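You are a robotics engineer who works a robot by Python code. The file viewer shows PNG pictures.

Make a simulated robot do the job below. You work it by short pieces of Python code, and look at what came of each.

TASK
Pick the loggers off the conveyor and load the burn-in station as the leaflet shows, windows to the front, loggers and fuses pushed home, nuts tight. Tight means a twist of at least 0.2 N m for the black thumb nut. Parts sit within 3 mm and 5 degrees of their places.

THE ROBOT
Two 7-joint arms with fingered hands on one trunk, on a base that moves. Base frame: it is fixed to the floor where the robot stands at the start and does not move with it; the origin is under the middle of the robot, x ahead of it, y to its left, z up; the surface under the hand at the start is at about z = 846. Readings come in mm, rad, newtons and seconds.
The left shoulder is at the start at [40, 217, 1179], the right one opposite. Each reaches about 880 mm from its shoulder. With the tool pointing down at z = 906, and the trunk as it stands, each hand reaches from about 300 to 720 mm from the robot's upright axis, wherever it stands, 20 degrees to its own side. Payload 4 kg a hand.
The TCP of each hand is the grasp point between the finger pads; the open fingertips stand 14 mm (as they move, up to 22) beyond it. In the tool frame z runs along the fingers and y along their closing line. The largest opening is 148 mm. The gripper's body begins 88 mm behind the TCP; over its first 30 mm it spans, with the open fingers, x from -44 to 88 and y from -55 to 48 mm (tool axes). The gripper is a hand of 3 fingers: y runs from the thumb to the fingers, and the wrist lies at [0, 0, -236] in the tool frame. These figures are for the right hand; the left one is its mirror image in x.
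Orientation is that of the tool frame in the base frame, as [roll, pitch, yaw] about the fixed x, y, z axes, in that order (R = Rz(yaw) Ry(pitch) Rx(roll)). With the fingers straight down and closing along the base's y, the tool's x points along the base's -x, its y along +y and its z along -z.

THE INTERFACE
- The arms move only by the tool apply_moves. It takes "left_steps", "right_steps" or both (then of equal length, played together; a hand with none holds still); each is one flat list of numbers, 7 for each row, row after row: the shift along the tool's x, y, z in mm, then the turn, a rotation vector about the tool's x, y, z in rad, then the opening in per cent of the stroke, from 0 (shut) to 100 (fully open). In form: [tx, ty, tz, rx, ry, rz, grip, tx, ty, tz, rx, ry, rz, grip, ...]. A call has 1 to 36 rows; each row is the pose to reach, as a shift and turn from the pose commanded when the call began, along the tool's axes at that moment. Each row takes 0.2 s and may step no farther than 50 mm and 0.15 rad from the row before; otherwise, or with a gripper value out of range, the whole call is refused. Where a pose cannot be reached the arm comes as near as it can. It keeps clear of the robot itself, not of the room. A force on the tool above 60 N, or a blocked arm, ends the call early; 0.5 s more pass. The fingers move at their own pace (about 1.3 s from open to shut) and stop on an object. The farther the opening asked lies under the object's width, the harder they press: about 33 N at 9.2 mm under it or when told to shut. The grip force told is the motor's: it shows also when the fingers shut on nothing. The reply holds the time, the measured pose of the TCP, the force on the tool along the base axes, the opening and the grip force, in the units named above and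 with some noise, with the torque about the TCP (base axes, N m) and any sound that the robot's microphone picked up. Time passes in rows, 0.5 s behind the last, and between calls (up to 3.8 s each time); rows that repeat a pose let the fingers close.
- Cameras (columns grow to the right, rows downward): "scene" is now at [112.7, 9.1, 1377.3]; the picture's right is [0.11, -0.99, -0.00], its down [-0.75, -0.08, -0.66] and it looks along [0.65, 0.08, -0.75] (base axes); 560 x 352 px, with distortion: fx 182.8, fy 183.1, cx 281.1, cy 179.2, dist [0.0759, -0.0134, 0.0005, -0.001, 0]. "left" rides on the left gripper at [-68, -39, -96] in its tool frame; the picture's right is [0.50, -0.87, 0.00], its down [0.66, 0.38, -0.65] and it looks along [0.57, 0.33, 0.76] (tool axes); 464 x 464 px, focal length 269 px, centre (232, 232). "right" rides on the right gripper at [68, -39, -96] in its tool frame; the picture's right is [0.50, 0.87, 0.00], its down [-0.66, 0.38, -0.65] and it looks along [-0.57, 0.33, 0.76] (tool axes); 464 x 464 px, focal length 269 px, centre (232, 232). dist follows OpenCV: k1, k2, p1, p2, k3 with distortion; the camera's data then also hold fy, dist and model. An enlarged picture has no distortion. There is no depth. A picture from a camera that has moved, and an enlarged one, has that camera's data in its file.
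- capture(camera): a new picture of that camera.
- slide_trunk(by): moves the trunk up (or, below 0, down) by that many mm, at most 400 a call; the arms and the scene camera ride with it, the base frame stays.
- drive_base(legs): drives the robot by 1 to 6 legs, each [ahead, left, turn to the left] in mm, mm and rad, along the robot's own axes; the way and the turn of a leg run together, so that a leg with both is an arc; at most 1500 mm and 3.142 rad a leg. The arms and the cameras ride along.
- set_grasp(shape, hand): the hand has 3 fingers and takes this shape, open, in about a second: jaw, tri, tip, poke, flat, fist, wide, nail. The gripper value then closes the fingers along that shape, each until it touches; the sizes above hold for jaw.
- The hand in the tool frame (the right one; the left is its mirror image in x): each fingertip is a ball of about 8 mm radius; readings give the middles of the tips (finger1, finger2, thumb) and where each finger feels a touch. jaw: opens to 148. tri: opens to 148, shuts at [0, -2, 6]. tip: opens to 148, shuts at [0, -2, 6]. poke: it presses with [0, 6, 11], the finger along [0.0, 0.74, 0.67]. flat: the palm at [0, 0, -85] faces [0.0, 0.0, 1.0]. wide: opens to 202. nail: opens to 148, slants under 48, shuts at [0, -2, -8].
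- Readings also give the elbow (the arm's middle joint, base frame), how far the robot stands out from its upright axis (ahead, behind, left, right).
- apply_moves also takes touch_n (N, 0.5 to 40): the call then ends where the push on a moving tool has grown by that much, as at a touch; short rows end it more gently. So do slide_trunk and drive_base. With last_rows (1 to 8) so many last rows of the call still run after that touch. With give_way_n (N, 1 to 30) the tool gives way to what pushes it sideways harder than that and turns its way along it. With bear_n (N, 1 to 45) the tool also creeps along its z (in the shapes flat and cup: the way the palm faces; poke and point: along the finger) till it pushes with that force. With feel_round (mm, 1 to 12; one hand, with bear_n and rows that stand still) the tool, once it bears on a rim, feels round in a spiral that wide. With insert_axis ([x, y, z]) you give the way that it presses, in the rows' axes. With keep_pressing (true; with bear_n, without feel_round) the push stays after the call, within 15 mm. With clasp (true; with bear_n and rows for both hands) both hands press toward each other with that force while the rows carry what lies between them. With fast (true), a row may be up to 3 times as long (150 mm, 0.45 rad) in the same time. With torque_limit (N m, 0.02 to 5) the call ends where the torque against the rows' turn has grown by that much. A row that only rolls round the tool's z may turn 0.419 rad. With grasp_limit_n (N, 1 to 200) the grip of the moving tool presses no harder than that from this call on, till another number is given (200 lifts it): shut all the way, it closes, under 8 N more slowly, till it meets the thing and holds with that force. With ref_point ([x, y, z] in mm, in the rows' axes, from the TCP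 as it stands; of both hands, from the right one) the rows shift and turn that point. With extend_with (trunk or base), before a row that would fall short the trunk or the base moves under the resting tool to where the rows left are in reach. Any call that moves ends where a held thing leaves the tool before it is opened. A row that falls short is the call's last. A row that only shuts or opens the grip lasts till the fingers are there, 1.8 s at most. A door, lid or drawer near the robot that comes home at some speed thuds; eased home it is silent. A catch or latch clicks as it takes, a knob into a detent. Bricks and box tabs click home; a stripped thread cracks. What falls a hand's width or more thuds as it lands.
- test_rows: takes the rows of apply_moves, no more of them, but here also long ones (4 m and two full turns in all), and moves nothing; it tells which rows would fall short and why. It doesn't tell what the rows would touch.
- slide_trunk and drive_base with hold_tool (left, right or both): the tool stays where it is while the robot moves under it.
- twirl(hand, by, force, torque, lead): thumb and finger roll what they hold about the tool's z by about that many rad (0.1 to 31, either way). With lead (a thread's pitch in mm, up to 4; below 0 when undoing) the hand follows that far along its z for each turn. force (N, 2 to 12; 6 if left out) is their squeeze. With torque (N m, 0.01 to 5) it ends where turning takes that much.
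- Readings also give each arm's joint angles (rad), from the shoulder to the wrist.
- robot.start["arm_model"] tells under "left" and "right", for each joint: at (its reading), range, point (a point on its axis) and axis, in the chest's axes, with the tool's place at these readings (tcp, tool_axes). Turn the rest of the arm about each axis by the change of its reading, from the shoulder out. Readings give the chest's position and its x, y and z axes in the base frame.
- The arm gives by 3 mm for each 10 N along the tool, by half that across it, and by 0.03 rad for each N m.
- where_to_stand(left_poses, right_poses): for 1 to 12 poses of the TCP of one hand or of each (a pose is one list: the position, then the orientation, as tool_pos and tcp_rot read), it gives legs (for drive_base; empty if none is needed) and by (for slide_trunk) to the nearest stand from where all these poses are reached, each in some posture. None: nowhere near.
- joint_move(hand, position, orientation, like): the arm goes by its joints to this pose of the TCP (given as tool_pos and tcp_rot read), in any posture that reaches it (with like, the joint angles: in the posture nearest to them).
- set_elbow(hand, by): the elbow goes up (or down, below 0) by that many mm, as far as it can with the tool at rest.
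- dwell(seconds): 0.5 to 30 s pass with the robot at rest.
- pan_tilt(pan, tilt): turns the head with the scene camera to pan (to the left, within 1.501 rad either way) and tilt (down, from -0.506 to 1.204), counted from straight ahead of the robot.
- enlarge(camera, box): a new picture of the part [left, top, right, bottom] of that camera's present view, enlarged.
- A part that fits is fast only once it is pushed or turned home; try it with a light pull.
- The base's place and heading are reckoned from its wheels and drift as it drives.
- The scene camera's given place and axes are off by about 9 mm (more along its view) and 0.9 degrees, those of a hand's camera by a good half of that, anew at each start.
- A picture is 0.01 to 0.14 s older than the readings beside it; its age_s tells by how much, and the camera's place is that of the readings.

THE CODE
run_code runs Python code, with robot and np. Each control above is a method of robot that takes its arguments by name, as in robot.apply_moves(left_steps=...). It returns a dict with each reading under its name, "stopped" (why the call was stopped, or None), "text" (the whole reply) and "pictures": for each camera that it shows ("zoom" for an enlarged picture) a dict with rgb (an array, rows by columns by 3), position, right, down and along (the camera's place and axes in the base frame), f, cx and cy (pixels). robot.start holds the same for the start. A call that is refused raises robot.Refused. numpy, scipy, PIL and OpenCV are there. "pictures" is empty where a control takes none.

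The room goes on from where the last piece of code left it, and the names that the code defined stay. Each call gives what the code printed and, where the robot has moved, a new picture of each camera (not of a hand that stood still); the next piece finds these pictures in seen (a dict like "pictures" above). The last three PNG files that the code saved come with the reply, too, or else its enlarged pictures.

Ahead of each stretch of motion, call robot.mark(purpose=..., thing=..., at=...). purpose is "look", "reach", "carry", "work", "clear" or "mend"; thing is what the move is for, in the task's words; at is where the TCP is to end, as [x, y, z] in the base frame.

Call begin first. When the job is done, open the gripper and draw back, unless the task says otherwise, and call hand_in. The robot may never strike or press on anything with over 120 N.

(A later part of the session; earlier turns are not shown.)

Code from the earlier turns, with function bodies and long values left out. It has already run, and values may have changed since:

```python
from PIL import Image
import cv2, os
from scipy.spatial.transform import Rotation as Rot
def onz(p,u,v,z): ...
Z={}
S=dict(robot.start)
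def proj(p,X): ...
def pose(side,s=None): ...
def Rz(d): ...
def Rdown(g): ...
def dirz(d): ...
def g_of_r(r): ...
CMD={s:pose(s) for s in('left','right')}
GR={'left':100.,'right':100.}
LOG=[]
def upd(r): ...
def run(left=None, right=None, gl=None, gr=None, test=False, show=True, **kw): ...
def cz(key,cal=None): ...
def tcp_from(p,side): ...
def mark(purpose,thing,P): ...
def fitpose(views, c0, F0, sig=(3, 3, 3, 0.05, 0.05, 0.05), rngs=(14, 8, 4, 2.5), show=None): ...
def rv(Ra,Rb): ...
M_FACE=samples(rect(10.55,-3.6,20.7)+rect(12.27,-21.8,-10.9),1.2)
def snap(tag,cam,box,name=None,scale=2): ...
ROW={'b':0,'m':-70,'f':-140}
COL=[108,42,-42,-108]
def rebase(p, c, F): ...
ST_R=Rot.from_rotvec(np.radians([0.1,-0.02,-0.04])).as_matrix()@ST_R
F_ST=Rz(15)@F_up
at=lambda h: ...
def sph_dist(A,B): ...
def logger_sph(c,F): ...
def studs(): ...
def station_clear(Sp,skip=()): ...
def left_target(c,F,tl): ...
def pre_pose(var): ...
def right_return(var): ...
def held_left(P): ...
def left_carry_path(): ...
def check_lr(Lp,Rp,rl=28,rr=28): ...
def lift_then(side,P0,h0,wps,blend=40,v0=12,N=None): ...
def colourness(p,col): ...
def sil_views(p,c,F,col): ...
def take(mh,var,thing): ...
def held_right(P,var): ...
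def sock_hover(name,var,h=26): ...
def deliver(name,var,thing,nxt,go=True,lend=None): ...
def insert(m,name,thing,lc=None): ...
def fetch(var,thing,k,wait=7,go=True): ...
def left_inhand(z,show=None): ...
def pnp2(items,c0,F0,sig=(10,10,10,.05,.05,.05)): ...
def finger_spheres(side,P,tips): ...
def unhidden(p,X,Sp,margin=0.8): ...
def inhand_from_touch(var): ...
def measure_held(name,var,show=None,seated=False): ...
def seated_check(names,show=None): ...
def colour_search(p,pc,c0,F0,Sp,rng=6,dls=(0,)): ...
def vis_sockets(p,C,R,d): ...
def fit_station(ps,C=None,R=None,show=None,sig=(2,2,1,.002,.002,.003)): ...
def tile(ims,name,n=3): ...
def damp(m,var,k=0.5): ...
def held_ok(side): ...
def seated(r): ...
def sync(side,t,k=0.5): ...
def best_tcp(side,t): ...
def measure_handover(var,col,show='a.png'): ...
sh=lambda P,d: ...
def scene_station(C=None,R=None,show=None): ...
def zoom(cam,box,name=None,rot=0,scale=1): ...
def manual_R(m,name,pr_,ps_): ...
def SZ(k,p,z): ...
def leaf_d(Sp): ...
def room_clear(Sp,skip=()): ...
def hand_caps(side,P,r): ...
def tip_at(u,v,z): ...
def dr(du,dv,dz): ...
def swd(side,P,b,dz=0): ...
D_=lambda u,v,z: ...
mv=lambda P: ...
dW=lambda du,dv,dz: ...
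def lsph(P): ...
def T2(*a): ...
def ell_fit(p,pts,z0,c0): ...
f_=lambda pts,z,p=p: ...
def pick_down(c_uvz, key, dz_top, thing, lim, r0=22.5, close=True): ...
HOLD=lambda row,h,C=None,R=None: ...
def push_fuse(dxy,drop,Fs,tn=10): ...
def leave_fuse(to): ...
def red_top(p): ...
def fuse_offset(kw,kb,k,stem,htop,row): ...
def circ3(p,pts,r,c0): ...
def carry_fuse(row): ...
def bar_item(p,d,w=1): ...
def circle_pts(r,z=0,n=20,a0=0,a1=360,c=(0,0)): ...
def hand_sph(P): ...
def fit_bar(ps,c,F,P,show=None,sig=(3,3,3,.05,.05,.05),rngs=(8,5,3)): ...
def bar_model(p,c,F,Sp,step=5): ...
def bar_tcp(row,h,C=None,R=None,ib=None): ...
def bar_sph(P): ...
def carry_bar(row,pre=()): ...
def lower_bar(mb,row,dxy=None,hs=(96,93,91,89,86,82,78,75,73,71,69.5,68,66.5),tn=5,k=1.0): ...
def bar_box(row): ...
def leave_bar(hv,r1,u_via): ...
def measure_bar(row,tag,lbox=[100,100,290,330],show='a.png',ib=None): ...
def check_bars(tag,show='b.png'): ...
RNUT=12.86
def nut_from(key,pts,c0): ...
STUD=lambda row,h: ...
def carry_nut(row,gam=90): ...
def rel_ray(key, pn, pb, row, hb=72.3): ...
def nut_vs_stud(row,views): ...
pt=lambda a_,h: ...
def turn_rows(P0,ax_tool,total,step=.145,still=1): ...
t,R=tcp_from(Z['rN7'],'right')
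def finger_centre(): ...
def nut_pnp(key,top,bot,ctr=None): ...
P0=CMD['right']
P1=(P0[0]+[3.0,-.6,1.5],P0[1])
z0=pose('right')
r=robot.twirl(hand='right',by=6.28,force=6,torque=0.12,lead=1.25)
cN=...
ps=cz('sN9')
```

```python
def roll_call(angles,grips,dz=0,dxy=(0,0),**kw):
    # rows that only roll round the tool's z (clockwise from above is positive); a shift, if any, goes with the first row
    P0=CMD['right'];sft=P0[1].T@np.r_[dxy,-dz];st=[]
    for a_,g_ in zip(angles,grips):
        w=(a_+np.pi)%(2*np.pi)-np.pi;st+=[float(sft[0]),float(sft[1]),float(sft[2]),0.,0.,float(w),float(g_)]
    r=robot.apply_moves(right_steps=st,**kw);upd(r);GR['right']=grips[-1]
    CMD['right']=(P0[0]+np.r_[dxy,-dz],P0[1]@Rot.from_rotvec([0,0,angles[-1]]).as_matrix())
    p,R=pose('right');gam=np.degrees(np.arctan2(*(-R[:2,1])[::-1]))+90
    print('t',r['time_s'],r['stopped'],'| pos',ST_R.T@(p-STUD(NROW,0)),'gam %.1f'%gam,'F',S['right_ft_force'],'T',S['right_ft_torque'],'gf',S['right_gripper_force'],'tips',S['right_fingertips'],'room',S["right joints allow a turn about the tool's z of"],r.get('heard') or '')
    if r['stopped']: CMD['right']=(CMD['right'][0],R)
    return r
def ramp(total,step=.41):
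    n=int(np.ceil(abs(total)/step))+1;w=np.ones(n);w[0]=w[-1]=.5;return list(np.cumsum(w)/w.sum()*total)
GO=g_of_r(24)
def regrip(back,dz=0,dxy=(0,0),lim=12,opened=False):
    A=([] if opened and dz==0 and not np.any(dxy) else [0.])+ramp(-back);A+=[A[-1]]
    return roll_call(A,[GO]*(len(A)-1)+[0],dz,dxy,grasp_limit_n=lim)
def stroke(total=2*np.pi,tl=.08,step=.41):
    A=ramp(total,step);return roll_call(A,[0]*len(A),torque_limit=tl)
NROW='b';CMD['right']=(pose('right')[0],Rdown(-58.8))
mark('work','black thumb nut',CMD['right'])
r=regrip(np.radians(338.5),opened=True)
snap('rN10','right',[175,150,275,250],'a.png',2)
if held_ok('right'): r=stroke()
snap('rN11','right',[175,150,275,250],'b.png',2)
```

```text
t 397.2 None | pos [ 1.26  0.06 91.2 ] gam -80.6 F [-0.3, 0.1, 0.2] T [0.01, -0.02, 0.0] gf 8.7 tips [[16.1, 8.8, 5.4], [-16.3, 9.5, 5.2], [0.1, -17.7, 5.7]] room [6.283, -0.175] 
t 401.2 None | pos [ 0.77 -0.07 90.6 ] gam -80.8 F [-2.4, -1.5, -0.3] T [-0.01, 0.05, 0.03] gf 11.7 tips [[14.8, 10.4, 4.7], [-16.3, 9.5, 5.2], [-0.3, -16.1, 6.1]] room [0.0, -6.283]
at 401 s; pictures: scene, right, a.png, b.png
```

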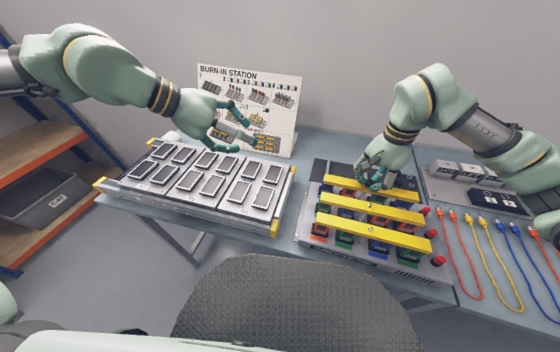

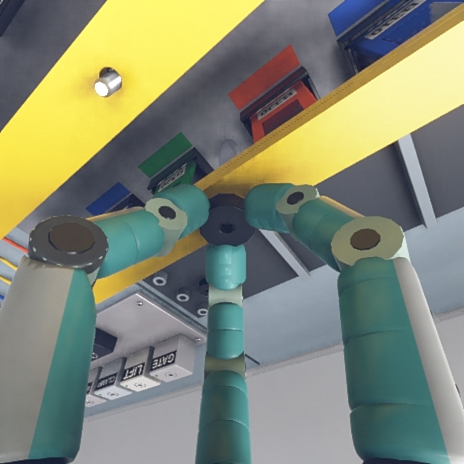

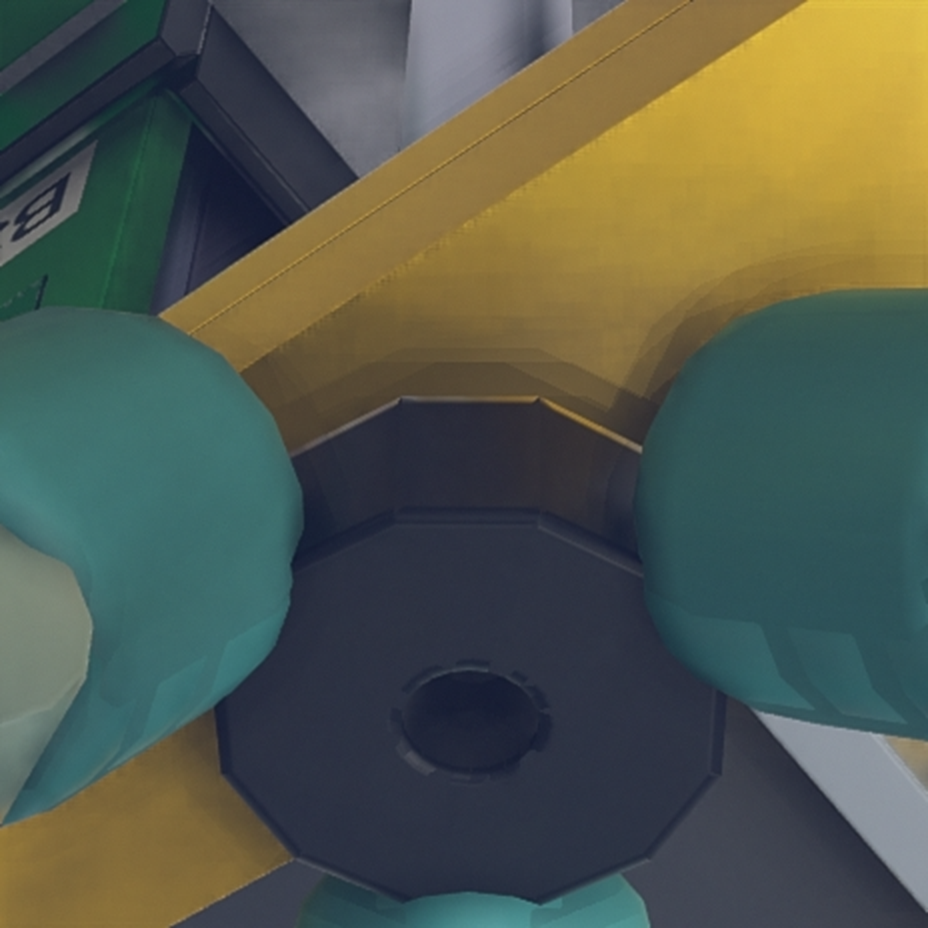

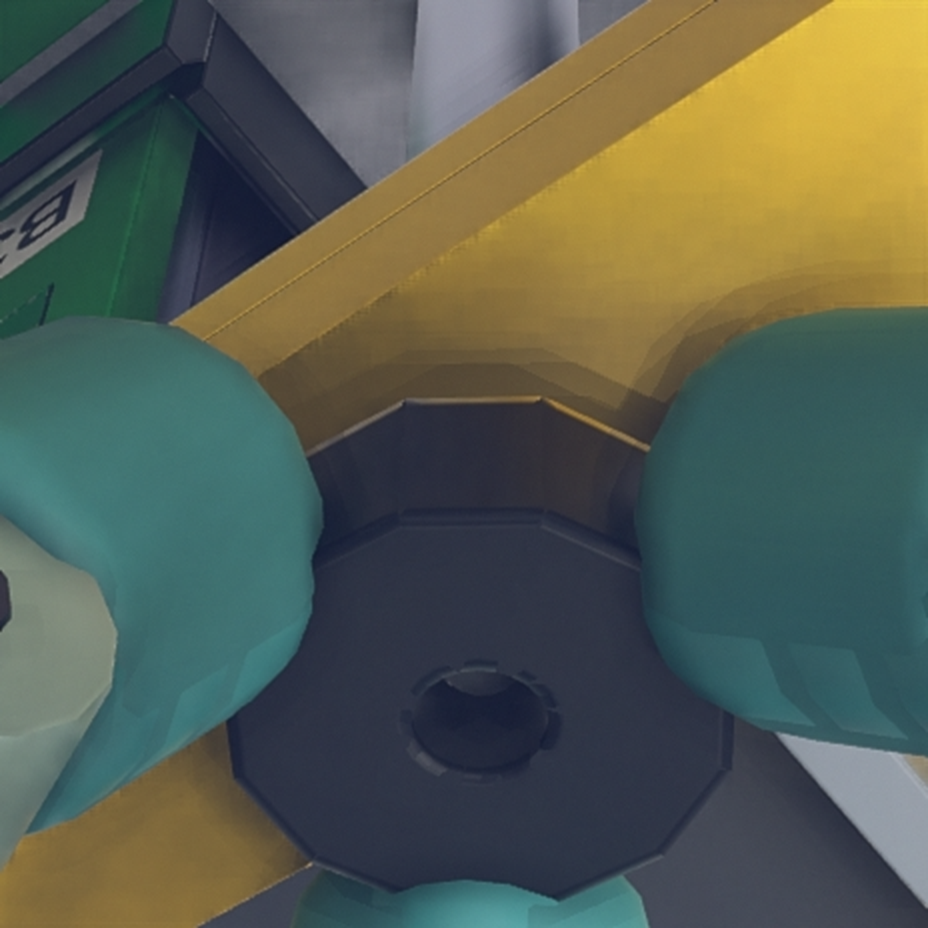

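```python
for dz in(.5,1,1,.8):
    r=regrip(2*np.pi,dz)
    if not all(x is not None for x in S['right_touch']): print('no hold',S['right_touch']);break
    r=stroke()
    if r['stopped']: break
snap('rN12','right',[175,150,275,250],'a.png',2);snap('lN12','left',[235,185,270,220],'b.png',2);snap('sN12','scene',[355,160,405,200],'c.png',2)
```

```text
t 407.0 None | pos [ 2.83  0.37 90.9 ] gam -80.2 F [1.6, -2.0, 0.6] T [0.0, 0.01, -0.01] gf 12.0 tips [[15.3, 8.9, 4.5], [-16.3, 9.5, 5.2], [0.5, -18.2, 5.1]] room [6.283, -0.175] 
t 411.0 None | pos [ 2.76  0.25 90.6 ] gam -80.4 F [-0.9, -0.4, 0.1] T [-0.01, 0.01, 0.04] gf 8.6 tips [[15.1, 9.1, 5.5], [-16.5, 9.8, 5.7], [-0.2, -18.3, 6.1]] room [0.0, -6.283] 
t 416.2 None | pos [ 1.96 -0.27 88.3 ] gam -80.4 F [-0.3, 0.3, -0.6] T [-0.02, 0.0, 0.0] gf 8.2 tips [[15.1, 9.1, 5.5], [-15.9, 9.8, 5.9], [-0.4, -16.7, 5.9]] room [6.283, -0.175] 
t 420.1 stopped in row 17 (right hand): the torque grew by the amount asked; the commanded pose is now the measured one | pos [-1.37  1.02 88.9 ] gam -58.0 F [-2.5, 2.7, -0.7] T [-0.05, 0.04, 0.16] gf 10.1 tips [[14.8, 4.8, 5.0], [-16.2, 10.4, 6.1], [0.1, -15.8, 6.8]] room [0.524, -6.109]
at 420 s; pictures: scene, right, a.png, b.png, c.png
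```

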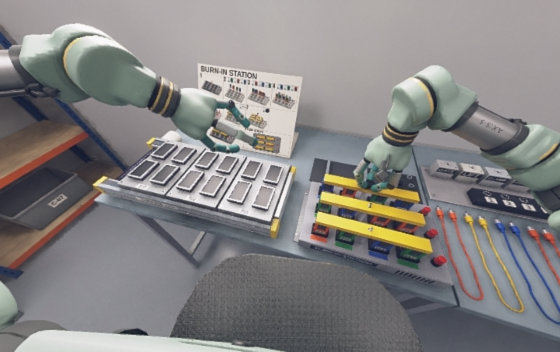

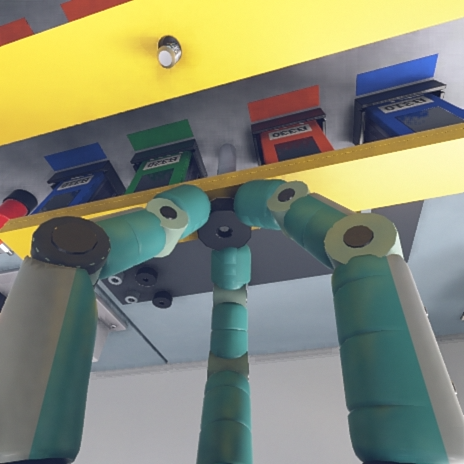

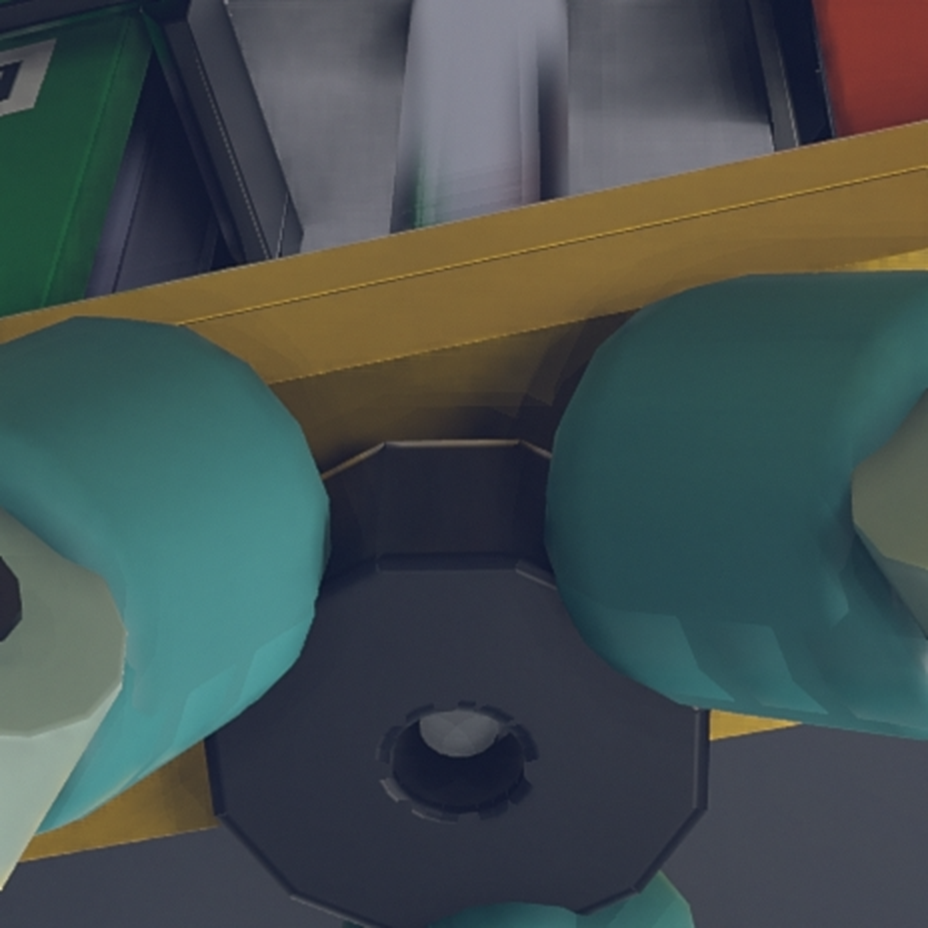

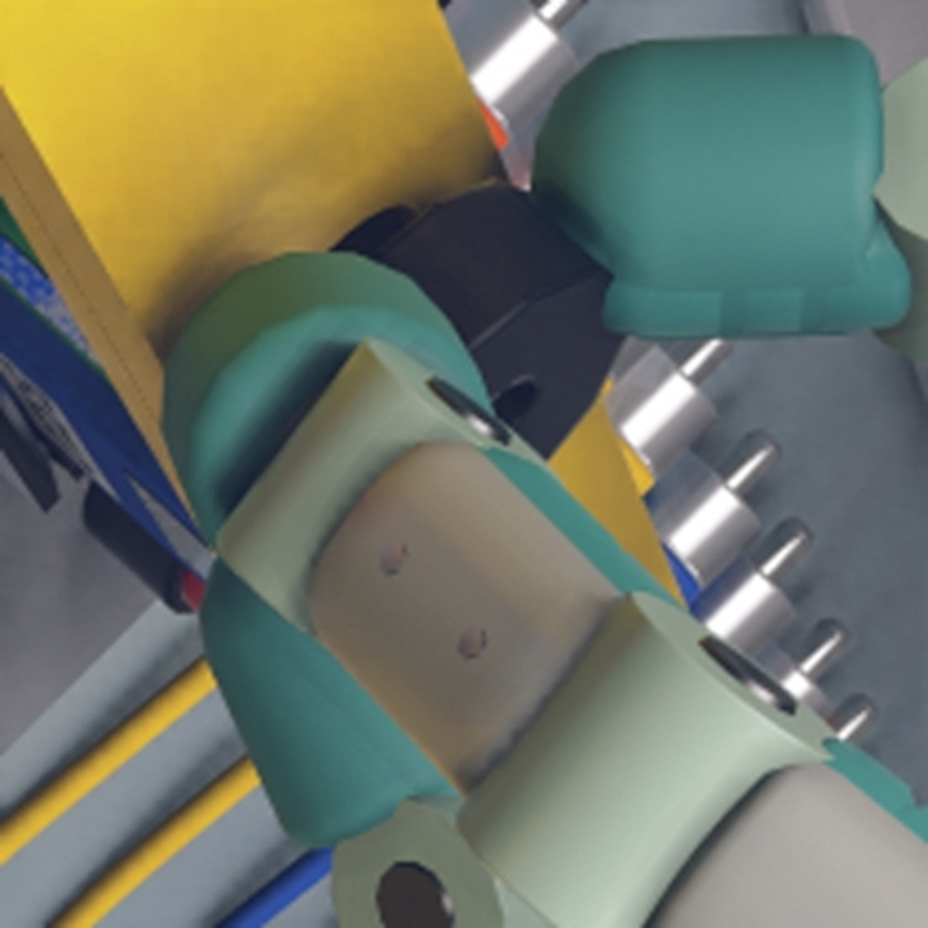

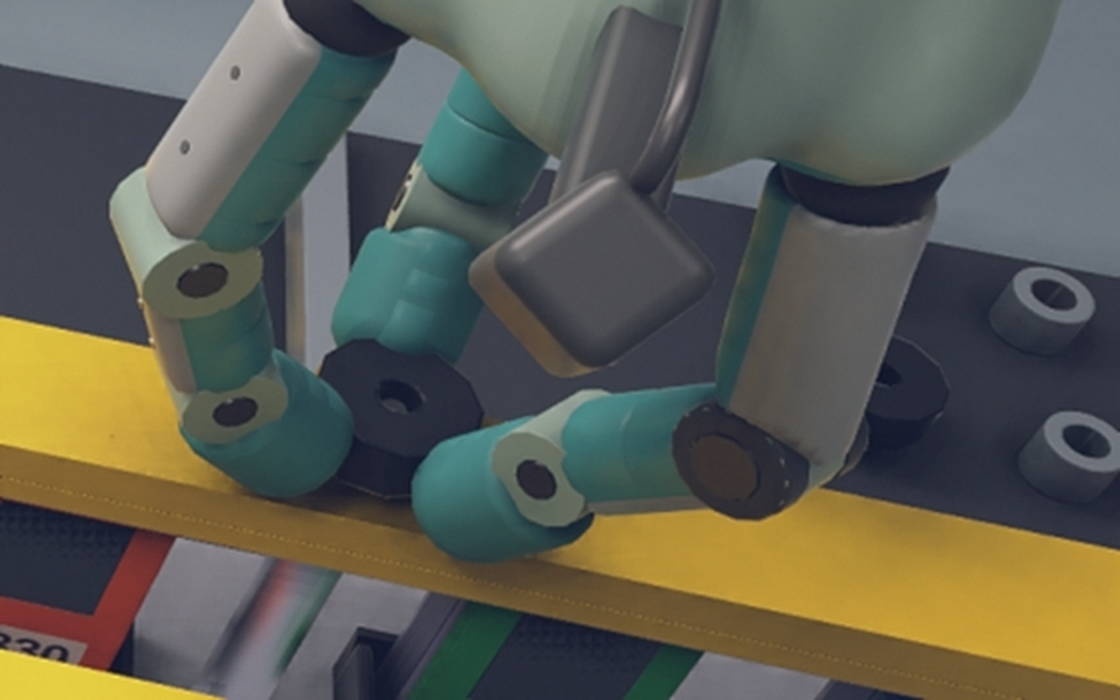

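```python
cN,FN=nut_pnp('rN12',[(379,557),(517,553),(708,808),(639,892),(290,896),(213,812)],[(386,441),(523,440)],[0,0])
t,R=tcp_from(Z['rN12'],'right');dxy=(cN-t)[:2]+0.12*np.array(S['right_ft_force'][:2]);print(cN-t,dxy)
def tighten(target=.3):
    T0=S['right_ft_torque'][2];A=list(np.arange(1,19)*.05)
    return roll_call(A,[0]*len(A),torque_limit=max(.05,target-T0))
r=regrip(np.radians(60),0,dxy,lim=30)
print(S['right_touch'])
r=tighten(.3)
r=robot.dwell(seconds=.5);upd(r);print(S['right_ft_torque'],S['right_gripper_force'],S['right_fingertips'],r.get('heard'))
snap('rN13','right',[175,150,275,250],'a.png',2);snap('sN13','scene',[355,160,405,200],'c.png',2)
```

```text
pnp 1.4 in tool [-2.07  0.88 -0.06] axis leans [-0.91  0.29] yaw 3.0571118322442903
[ 1.84 -1.29  0.08] [ 1.54 -0.97]
t 422.6 None | pos [ 1.93  0.64 86.9 ] gam 2.8 F [0.1, -0.3, 0.3] T [0.0, -0.01, 0.05] gf 20.9 tips [[16.6, 9.7, 6.0], [-14.2, 7.7, 4.9], [-1.0, -15.7, 4.5]] room [1.571, -5.061] 
[[11.7, 7.0, 6.4], [-10.5, 5.5, 5.1], [0.5, -12.0, 4.7]]
t 425.8 stopped in row 11 (right hand): the torque grew by the amount asked; the commanded pose is now the measured one | pos [-0.3   0.06 87.3 ] gam -25.0 F [-2.3, -1.8, -0.9] T [0.01, -0.02, 0.32] gf 30.6 tips [[16.3, 5.1, 4.8], [-13.2, 11.4, 5.1], [-0.4, -14.9, 4.6]] room [1.047, -5.585] pop
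[0.03, -0.03, 0.38] 29.7 [[15.3, 7.5, 5.0], [-15.2, 9.7, 6.4], [-0.4, -14.9, 4.6]] None
at 426 s; pictures: scene, right, a.png, c.png
```

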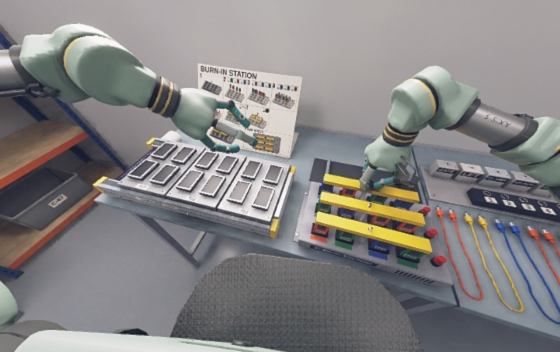

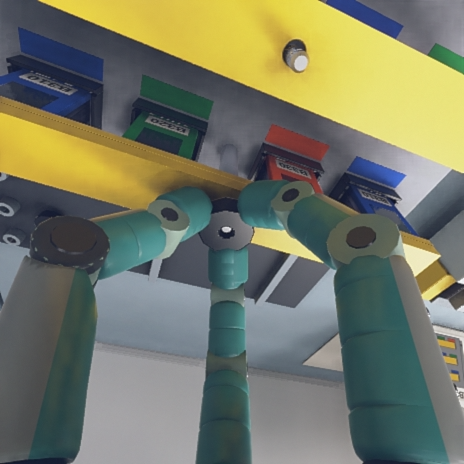

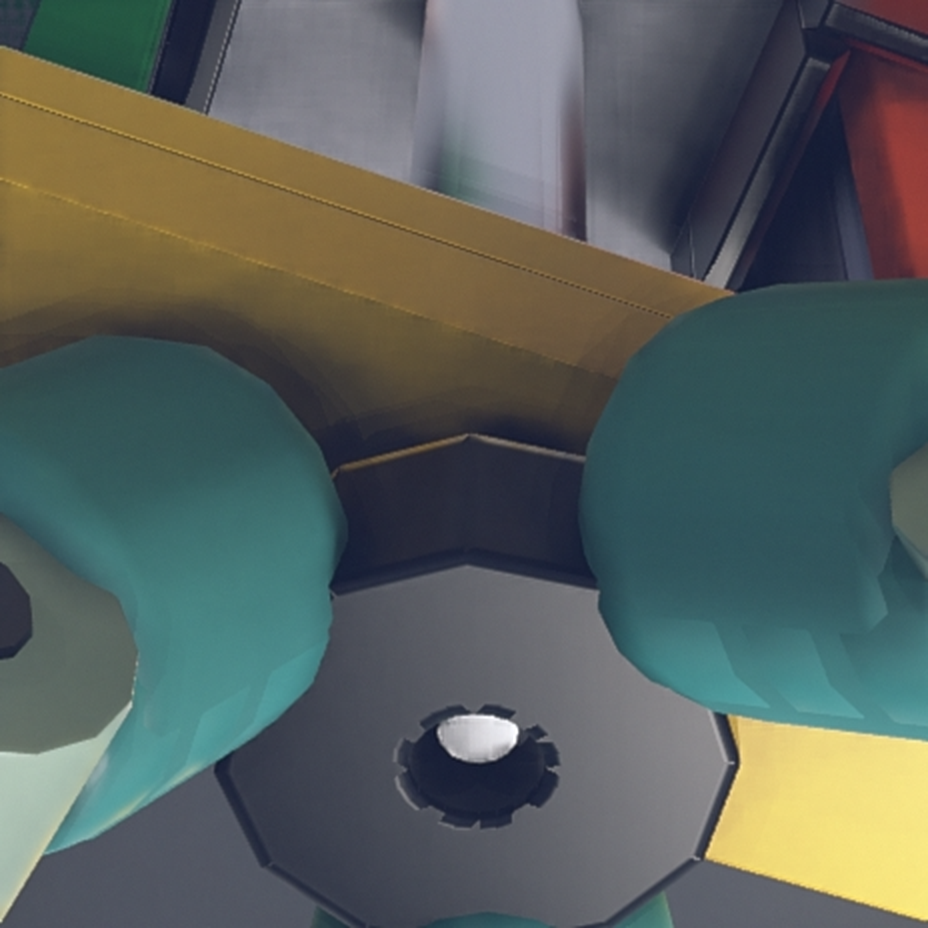

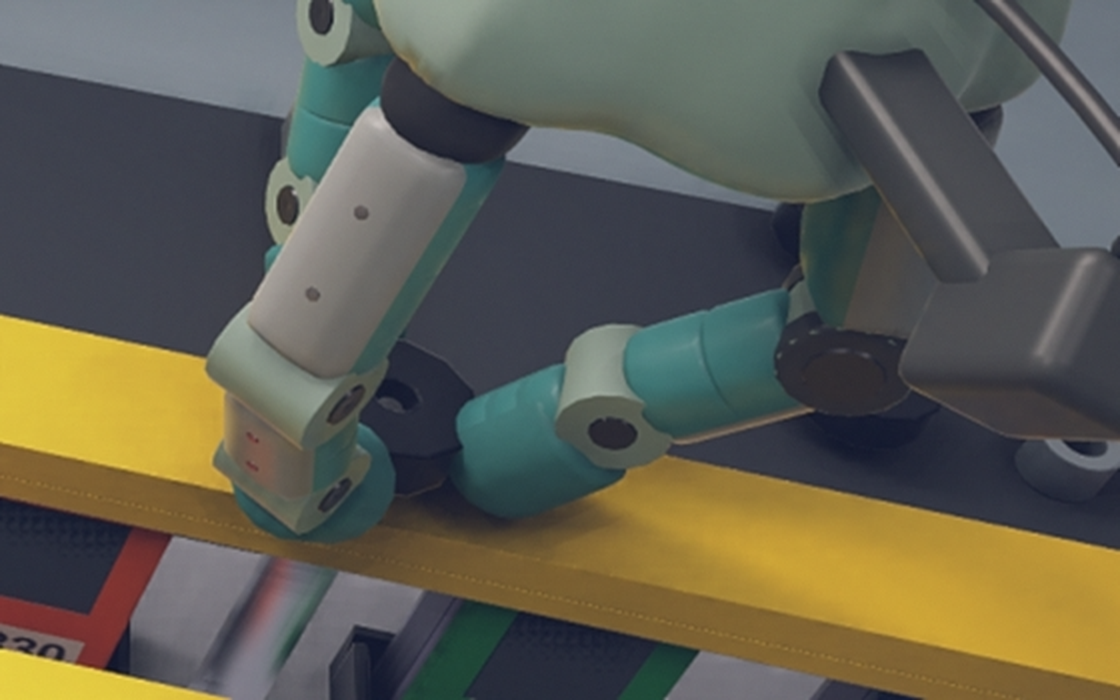

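```python
snap('lP1','left',[180,120,260,200],'a.png',2);snap('rP1','right',[0,20,230,200],'b.png',2);snap('rP2','right',[240,100,464,280],'c.png',2)
for r_ in LOG[-3:]: print(r_.get('heard'))
```

```text
None
None
None
at 426 s; pictures: a.png, b.png, c.png
```

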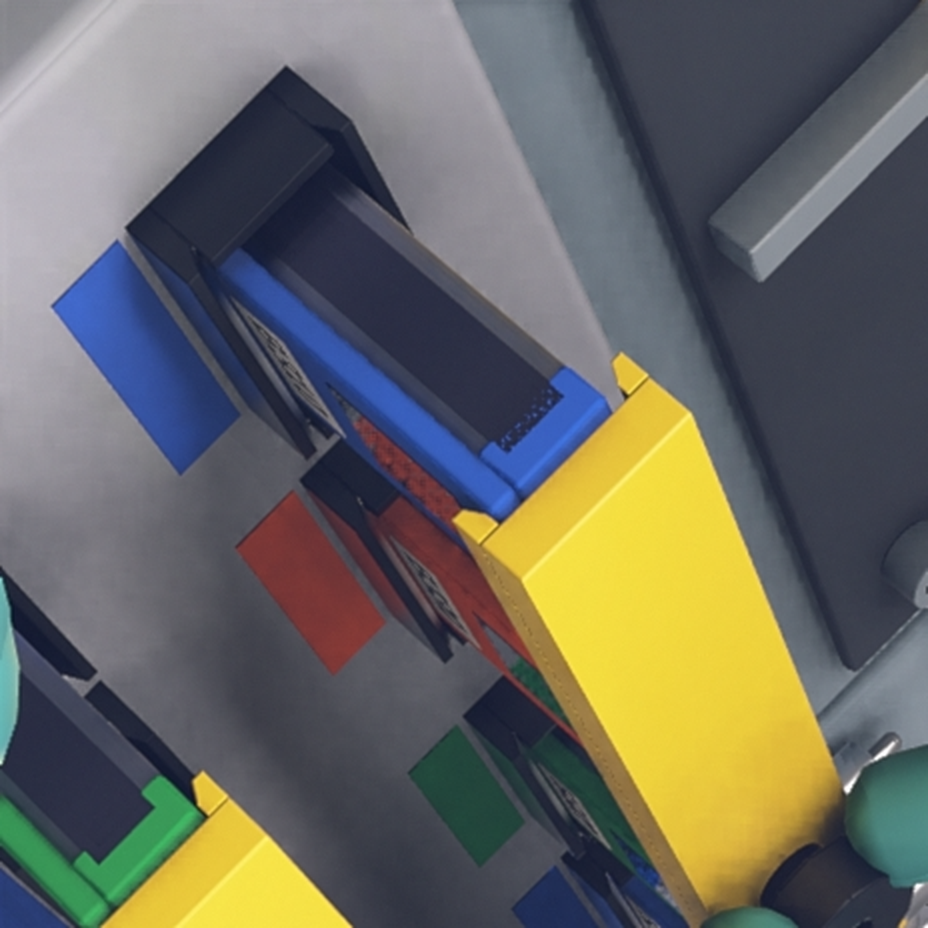

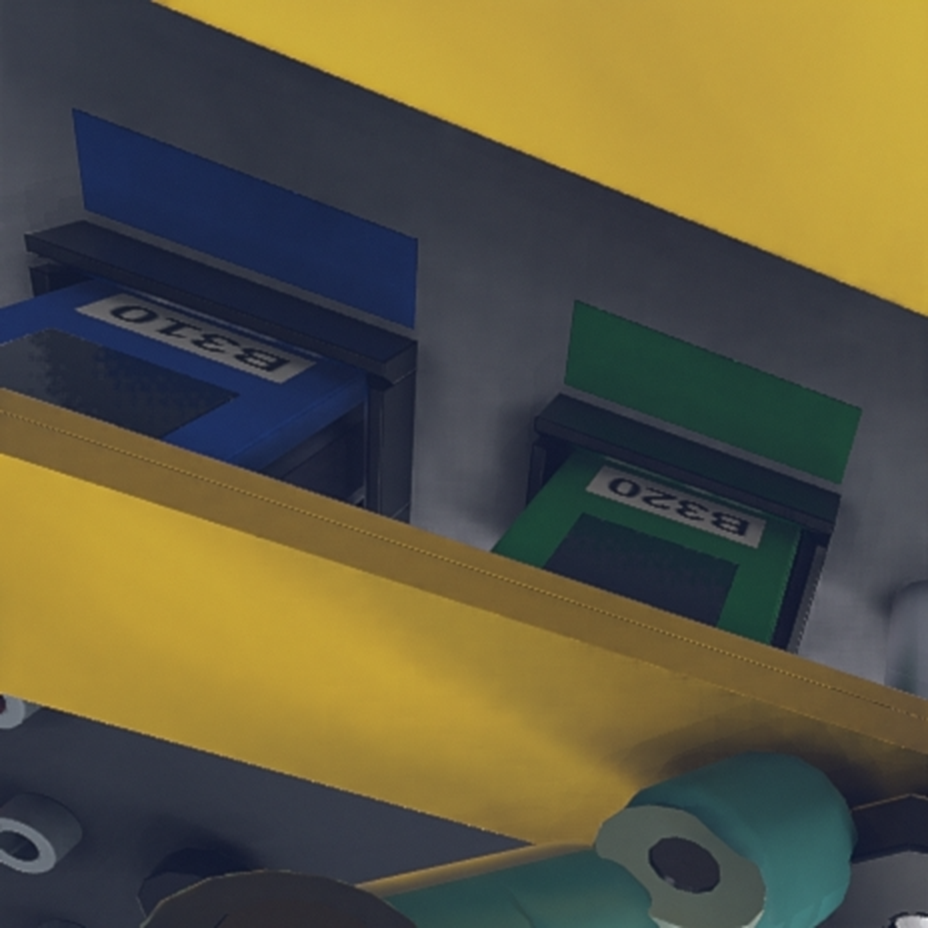

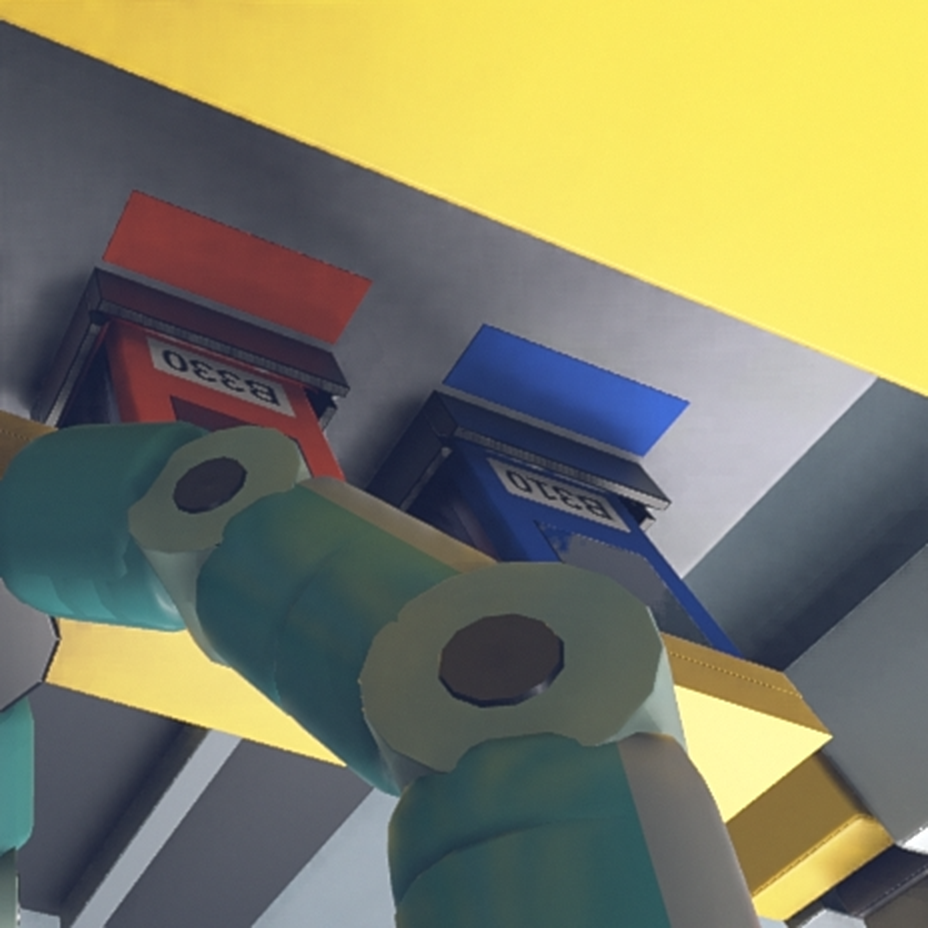

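```python
z=snap('lP2','left',[195,135,255,195])
def logger_fit(key,name,cS,FS,show=None,ylim=(-15,12),sig=(1,1,.3,.03,.01,.01),extra=None):
    s_=rebase(cz(key),cS,FS);c0=np.array([ROW[name[0]]-10,COL[int(name[1])],32.4]);ok=(M_FACE[0][:,1]>ylim[0])&(M_FACE[0][:,1]<ylim[1])
    return fitpose([(s_,(M_FACE[0][ok],M_FACE[1][ok]))],c0,F_ST,sig=sig,rngs=(6,3,2),show=show)
a_,b_=Z['lB5']['rgb'].astype(np.float32),Z['lP2']['rgb'].astype(np.float32)
# line the two pictures up on the deck's labels, then overlay
g1,g2=[cv2.cvtColor(x,cv2.COLOR_RGB2GRAY) for x in(a_,b_)];mk=np.zeros((464,464),np.uint8);mk[200:460,10:150]=1;mk[80:210,0:45]=1;mk[370:464,140:240]=1
W=np.eye(2,3,dtype=np.float32);_,W=cv2.findTransformECC(g1,g2,W,cv2.MOTION_EUCLIDEAN,(3,200,1e-6),mk,5);print(W)
b2=cv2.warpAffine(g2,W,(464,464),flags=cv2.INTER_LINEAR|cv2.WARP_INVERSE_MAP)
ov=np.stack([g1,b2*g1.mean()/b2.mean(),b2*g1.mean()/b2.mean()],-1);Image.fromarray(cv2.resize(np.clip(ov*1.3,0,255).astype(np.uint8),None,fx=2,fy=2,interpolation=cv2.INTER_CUBIC)).save('a.png')
snap('sP1','scene',[300,168,452,285],'b.png',2)
```

```text
[[  1.    -0.06  -4.7 ]
 [  0.06   1.   -24.06]]
at 426 s; pictures: a.png, b.png
```

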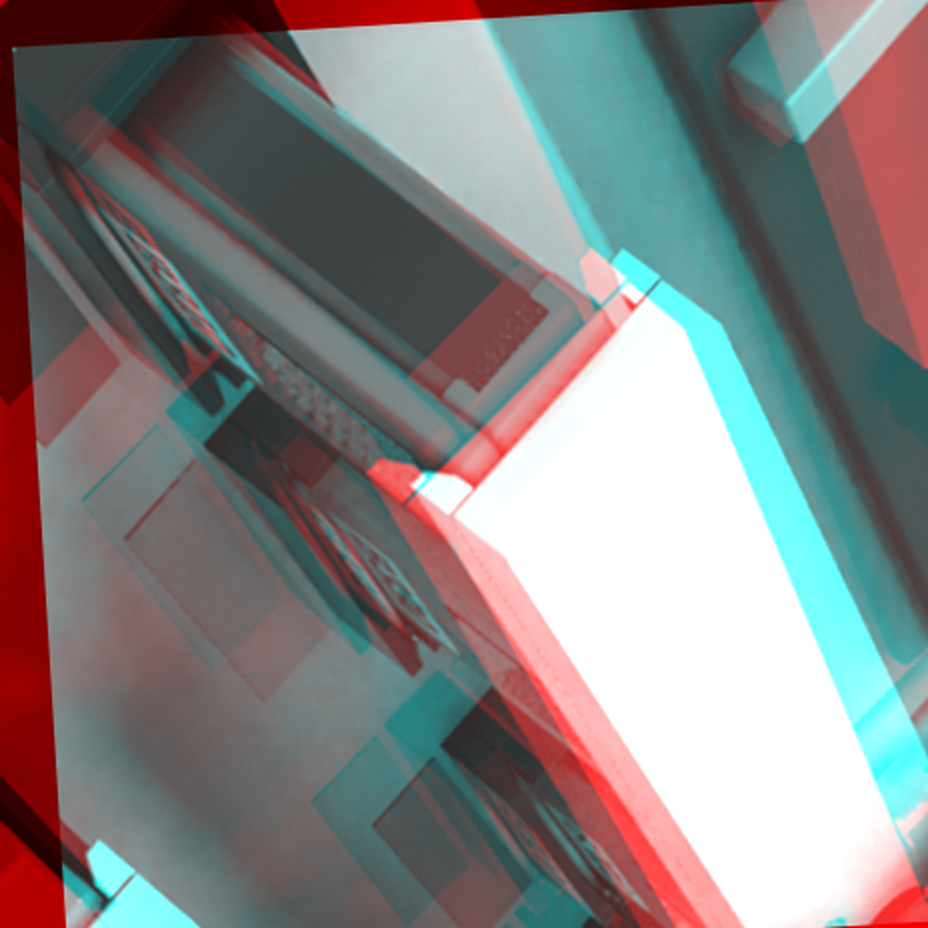

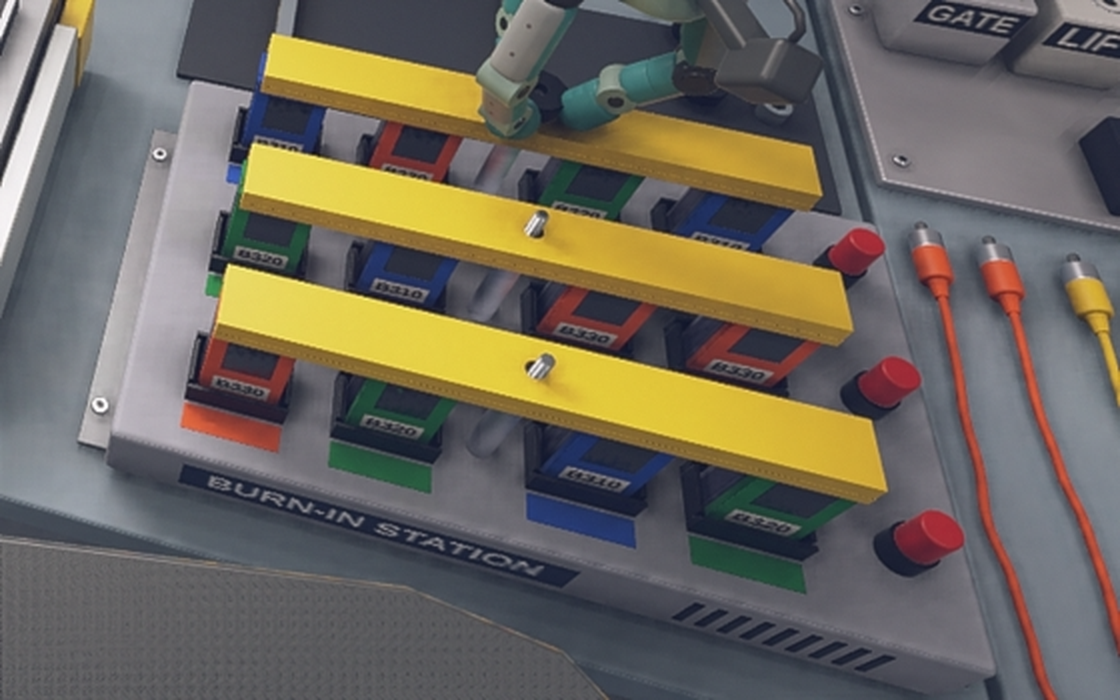

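```python
def overlay(k1,k2,mk,name,crop=None,sc=2,gain=1.3):
    g1,g2=[cv2.cvtColor(Z[k]['rgb'].astype(np.float32),cv2.COLOR_RGB2GRAY) for k in(k1,k2)]
    E=lambda g:(lambda e:e/e[mk>0].std())(cv2.GaussianBlur(np.hypot(cv2.Sobel(g,-1,1,0),cv2.Sobel(g,-1,0,1)),(0,0),1.2));e1,e2=E(g1),E(g2)
    from scipy.optimize import minimize
    wp=lambda g,x:cv2.warpAffine(g,np.float32([[1,0,x[0]],[0,1,x[1]]]),g.shape[::-1],flags=cv2.INTER_CUBIC|cv2.WARP_INVERSE_MAP)
    f=lambda x:((wp(e2,x)-e1)[mk>0]**2).mean();x0=min([(i,j) for i in range(-5,6) for j in range(-5,6)],key=f);x=minimize(f,np.array(x0)+.1,method='Nelder-Mead',options=dict(initial_simplex=np.array(x0)+np.array([[0,0],[.5,0],[0,.5]]))).x;print('shift',x)
    b2=wp(g2,x)*g1[mk>0].mean()/g2[mk>0].mean();ov=np.stack([g1,b2,b2],-1)
    if crop: ov=ov[crop[1]:crop[3],crop[0]:crop[2]]
    Image.fromarray(cv2.resize(np.clip(ov*gain,0,255).astype(np.uint8),None,fx=sc,fy=sc,interpolation=cv2.INTER_CUBIC)).save(name)
mk=np.zeros((464,464),np.uint8);mk[200:345,30:150]=1;mk[80:210,6:45]=1;mk[365:458,150:240]=1
overlay('lB5','lP2',mk,'a.png',gain=1.8)
mk=np.zeros(Z['sP1']['rgb'].shape[:2],np.uint8);mk[190:310,60:450]=1
overlay('sF1','sP1',mk,'b.png',crop=(100,5,430,140),sc=5,gain=1.5)
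```

```text
shift [ 0.2  -1.26]
shift [ 0.17 -0.69]
at 426 s; pictures: a.png, b.png
```

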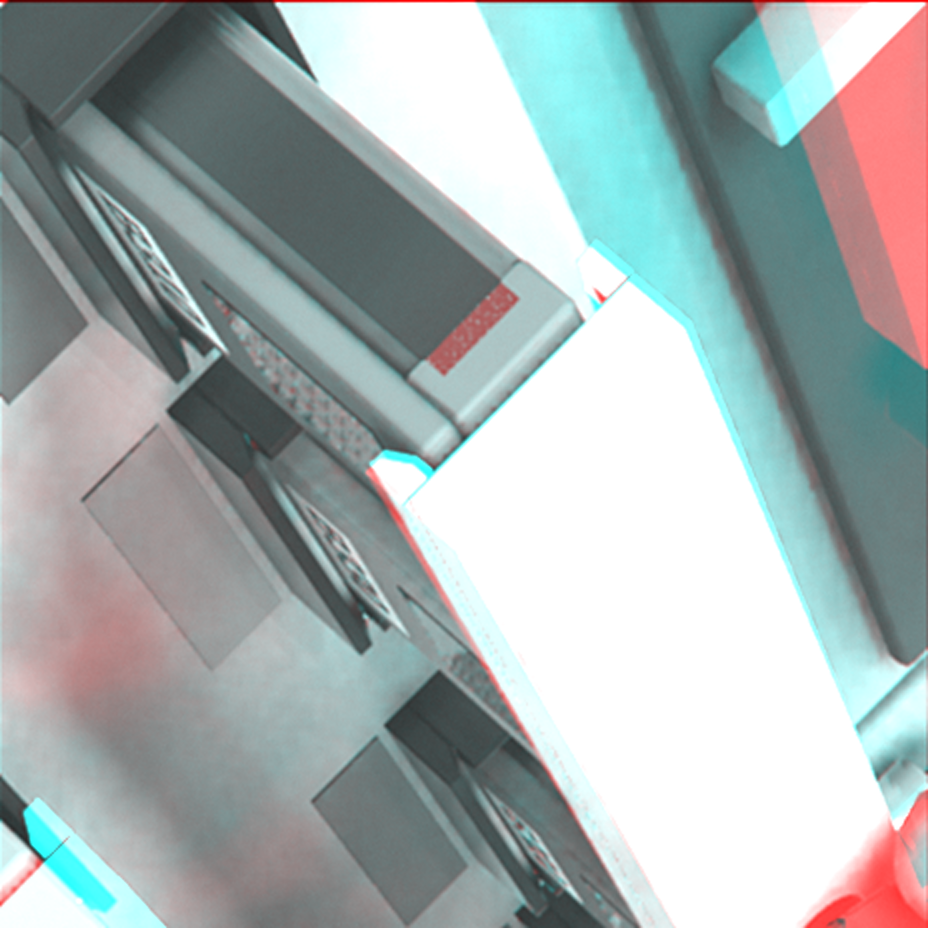

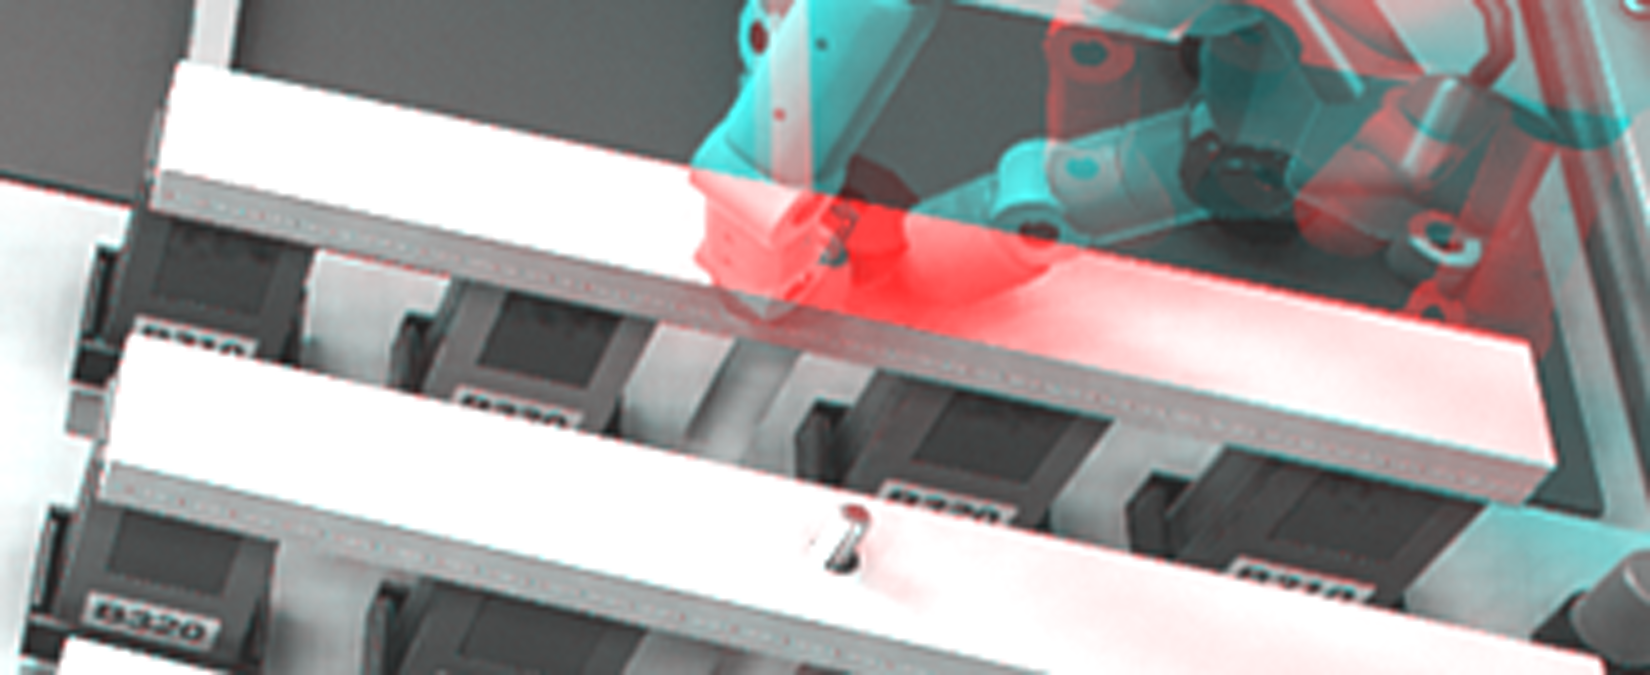

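```python
for i,r_ in enumerate(LOG):
    if r_.get('heard') or (i>0 and 'pop' in str(LOG[i-1].get('heard'))) or (i+1<len(LOG) and 'pop' in str(LOG[i+1].get('heard'))) or 12<r_['time_s']<45:
        print(i,r_['time_s'],r_.get('heard'),'|',(r_['stopped'] or '')[:40],'|',r_['right_tool_pos'],'F',r_['right_ft_force'],r_.get('right_mean force'),'T',r_['right_ft_torque'],'gf',r_['right_gripper_force'],'op',r_['right_opening'])
```

```text
4 12.7 None |  | [485.2, -70.0, 1072.4] F [1.7, 0.3, -0.4] [1.45, 0.65, 0.29] T [-0.01, -0.03, -0.03] gf 18.2 op 21.2
5 14.9 None |  | [484.8, -69.9, 1072.4] F [-0.6, 0.1, -0.3] None T [-0.01, -0.02, 0.02] gf 17.8 op 21.2
6 18.5 None |  | [434.4, -165.1, 971.4] F [-0.5, 0.3, 0.5] None T [-0.01, 0.02, 0.0] gf 17.9 op 22.4
7 20.3 snap |  | [434.2, -166.8, 949.8] F [-0.2, 1.0, 2.1] None T [0.06, 0.03, 0.0] gf 17.4 op 23.1
8 21.3 None |  | [434.6, -166.5, 947.0] F [0.9, 0.7, 14.1] [0.63, 1.51, 8.99] T [-0.03, 0.03, 0.01] gf 25.3 op 22.9
9 22.9 None |  | [434.6, -166.7, 947.4] F [1.2, 3.3, 5.7] [1.02, 2.65, 5.57] T [-0.01, 0.04, -0.04] gf 25.3 op 22.9
10 24.0 None |  | [434.5, -168.0, 949.3] F [1.7, 4.4, -0.5] [2.36, 3.37, 0.29] T [0.08, 0.01, 0.04] gf 24.9 op 22.6
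11 25.0 pop |  | [434.0, -167.6, 955.4] F [-0.2, 0.8, 0.2] [0.07, 0.98, 0.02] T [0.03, -0.02, 0.02] gf 17.2 op 22.7
12 26.9 snap | stopped in row 6 (right hand): the force | [434.4, -165.9, 947.9] F [-3.3, 0.2, 2.3] None T [0.0, 0.07, -0.02] gf 25.1 op 23.4
13 29.0 pop |  | [434.8, -165.8, 951.8] F [0.1, 0.6, -0.3] None T [0.02, 0.02, 0.04] gf 16.9 op 22.5
14 30.7 snap |  | [435.6, -163.7, 945.3] F [0.5, 0.7, 20.8] [0.69, 1.33, 20.88] T [-0.06, 0.05, 0.04] gf 25.1 op 24.4
15 33.3 None |  | [436.5, -165.6, 981.4] F [0.3, -0.3, 0.1] None T [0.01, 0.0, -0.01] gf 0.1 op 40.7
16 36.0 None |  | [499.2, -91.3, 1095.7] F [-0.1, -0.2, 0.6] None T [-0.01, -0.04, 0.02] gf 0.1 op 40.7
17 39.0 None |  | [499.1, -90.9, 1095.5] F [-0.5, 0.0, 0.2] None T [0.02, 0.01, -0.01] gf 0.0 op 40.7
18 42.6 None |  | [488.1, -68.7, 1069.6] F [-0.8, 2.9, -0.2] None T [0.02, -0.01, -0.01] gf 25.0 op 23.5
20 51.3 snap | stopped in row 12 (right hand): the forc | [451.0, -100.4, 947.3] F [-0.7, 0.1, 2.3] None T [-0.04, -0.05, 0.02] gf 24.7 op 23.4
24 69.4 snap | stopped in row 12 (right hand): the forc | [410.1, -261.2, 948.1] F [-0.7, 0.4, 1.8] None T [0.02, 0.01, -0.01] gf 25.1 op 21.1
28 85.0 snap | stopped in row 12 (right hand): the forc | [395.5, -325.3, 947.0] F [-1.1, 0.1, 1.1] None T [0.0, 0.0, 0.01] gf 25.2 op 22.0
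32 101.9 snap | stopped in row 12 (right hand): the forc | [368.4, -149.2, 948.1] F [-3.7, 1.2, 1.6] None T [0.02, -0.01, 0.04] gf 25.0 op 23.9
36 119.8 snap | stopped in row 12 (right hand): the forc | [386.9, -83.5, 947.7] F [-0.2, 2.1, 1.7] None T [-0.02, 0.02, 0.0] gf 24.8 op 22.2
40 137.0 snap | stopped in row 12 (right hand): the forc | [342.6, -244.7, 945.5] F [-0.8, -0.9, 1.6] None T [0.01, -0.04, 0.06] gf 25.4 op 21.5
44 154.7 snap | stopped in row 13 (right hand): the forc | [324.8, -307.1, 942.9] F [-2.6, 1.4, 1.2] None T [0.0, 0.04, 0.0] gf 25.0 op 24.6
48 172.7 snap | stopped in row 12 (right hand): the forc | [301.8, -131.6, 949.0] F [-1.1, 1.0, 1.1] None T [-0.03, 0.01, 0.0] gf 25.2 op 23.3
52 189.8 snap | stopped in row 12 (right hand): the forc | [316.7, -66.1, 946.8] F [-2.1, 1.4, 2.6] None T [-0.03, 0.02, -0.02] gf 24.9 op 23.8
56 210.1 snap | stopped in row 12 (right hand): the forc | [275.6, -225.2, 948.3] F [0.1, -0.7, 0.9] None T [-0.01, 0.03, 0.0] gf 24.7 op 21.8
57 216.7 thud | stopped in row 24 (left hand): the held  | [439.4, -63.9, 1096.6] F [-0.6, 0.2, 0.2] None T [-0.01, 0.01, -0.02] gf 0.1 op 41.5
68 257.2 snap | stopped in row 12 (right hand): the forc | [258.4, -288.7, 944.3] F [0.4, 1.1, 1.9] None T [-0.02, 0.03, -0.02] gf 24.9 op 23.3
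72 269.3 snap | stopped in row 13 (right hand): the forc | [381.2, -376.7, 912.8] F [-1.5, 0.4, 1.7] None T [0.01, -0.02, -0.04] gf 21.7 op 11.3
76 281.3 snap | stopped in row 13 (right hand): the forc | [310.8, -358.5, 911.8] F [-1.5, 1.0, 1.6] None T [0.04, -0.01, 0.04] gf 22.0 op 12.9
81 295.9 snap | stopped in row 11 (right hand): the forc | [244.6, -340.6, 911.5] F [0.4, 0.2, 3.0] None T [0.07, 0.01, -0.03] gf 21.9 op 10.1
at 426 s; pictures: none, as the robot has not moved
```

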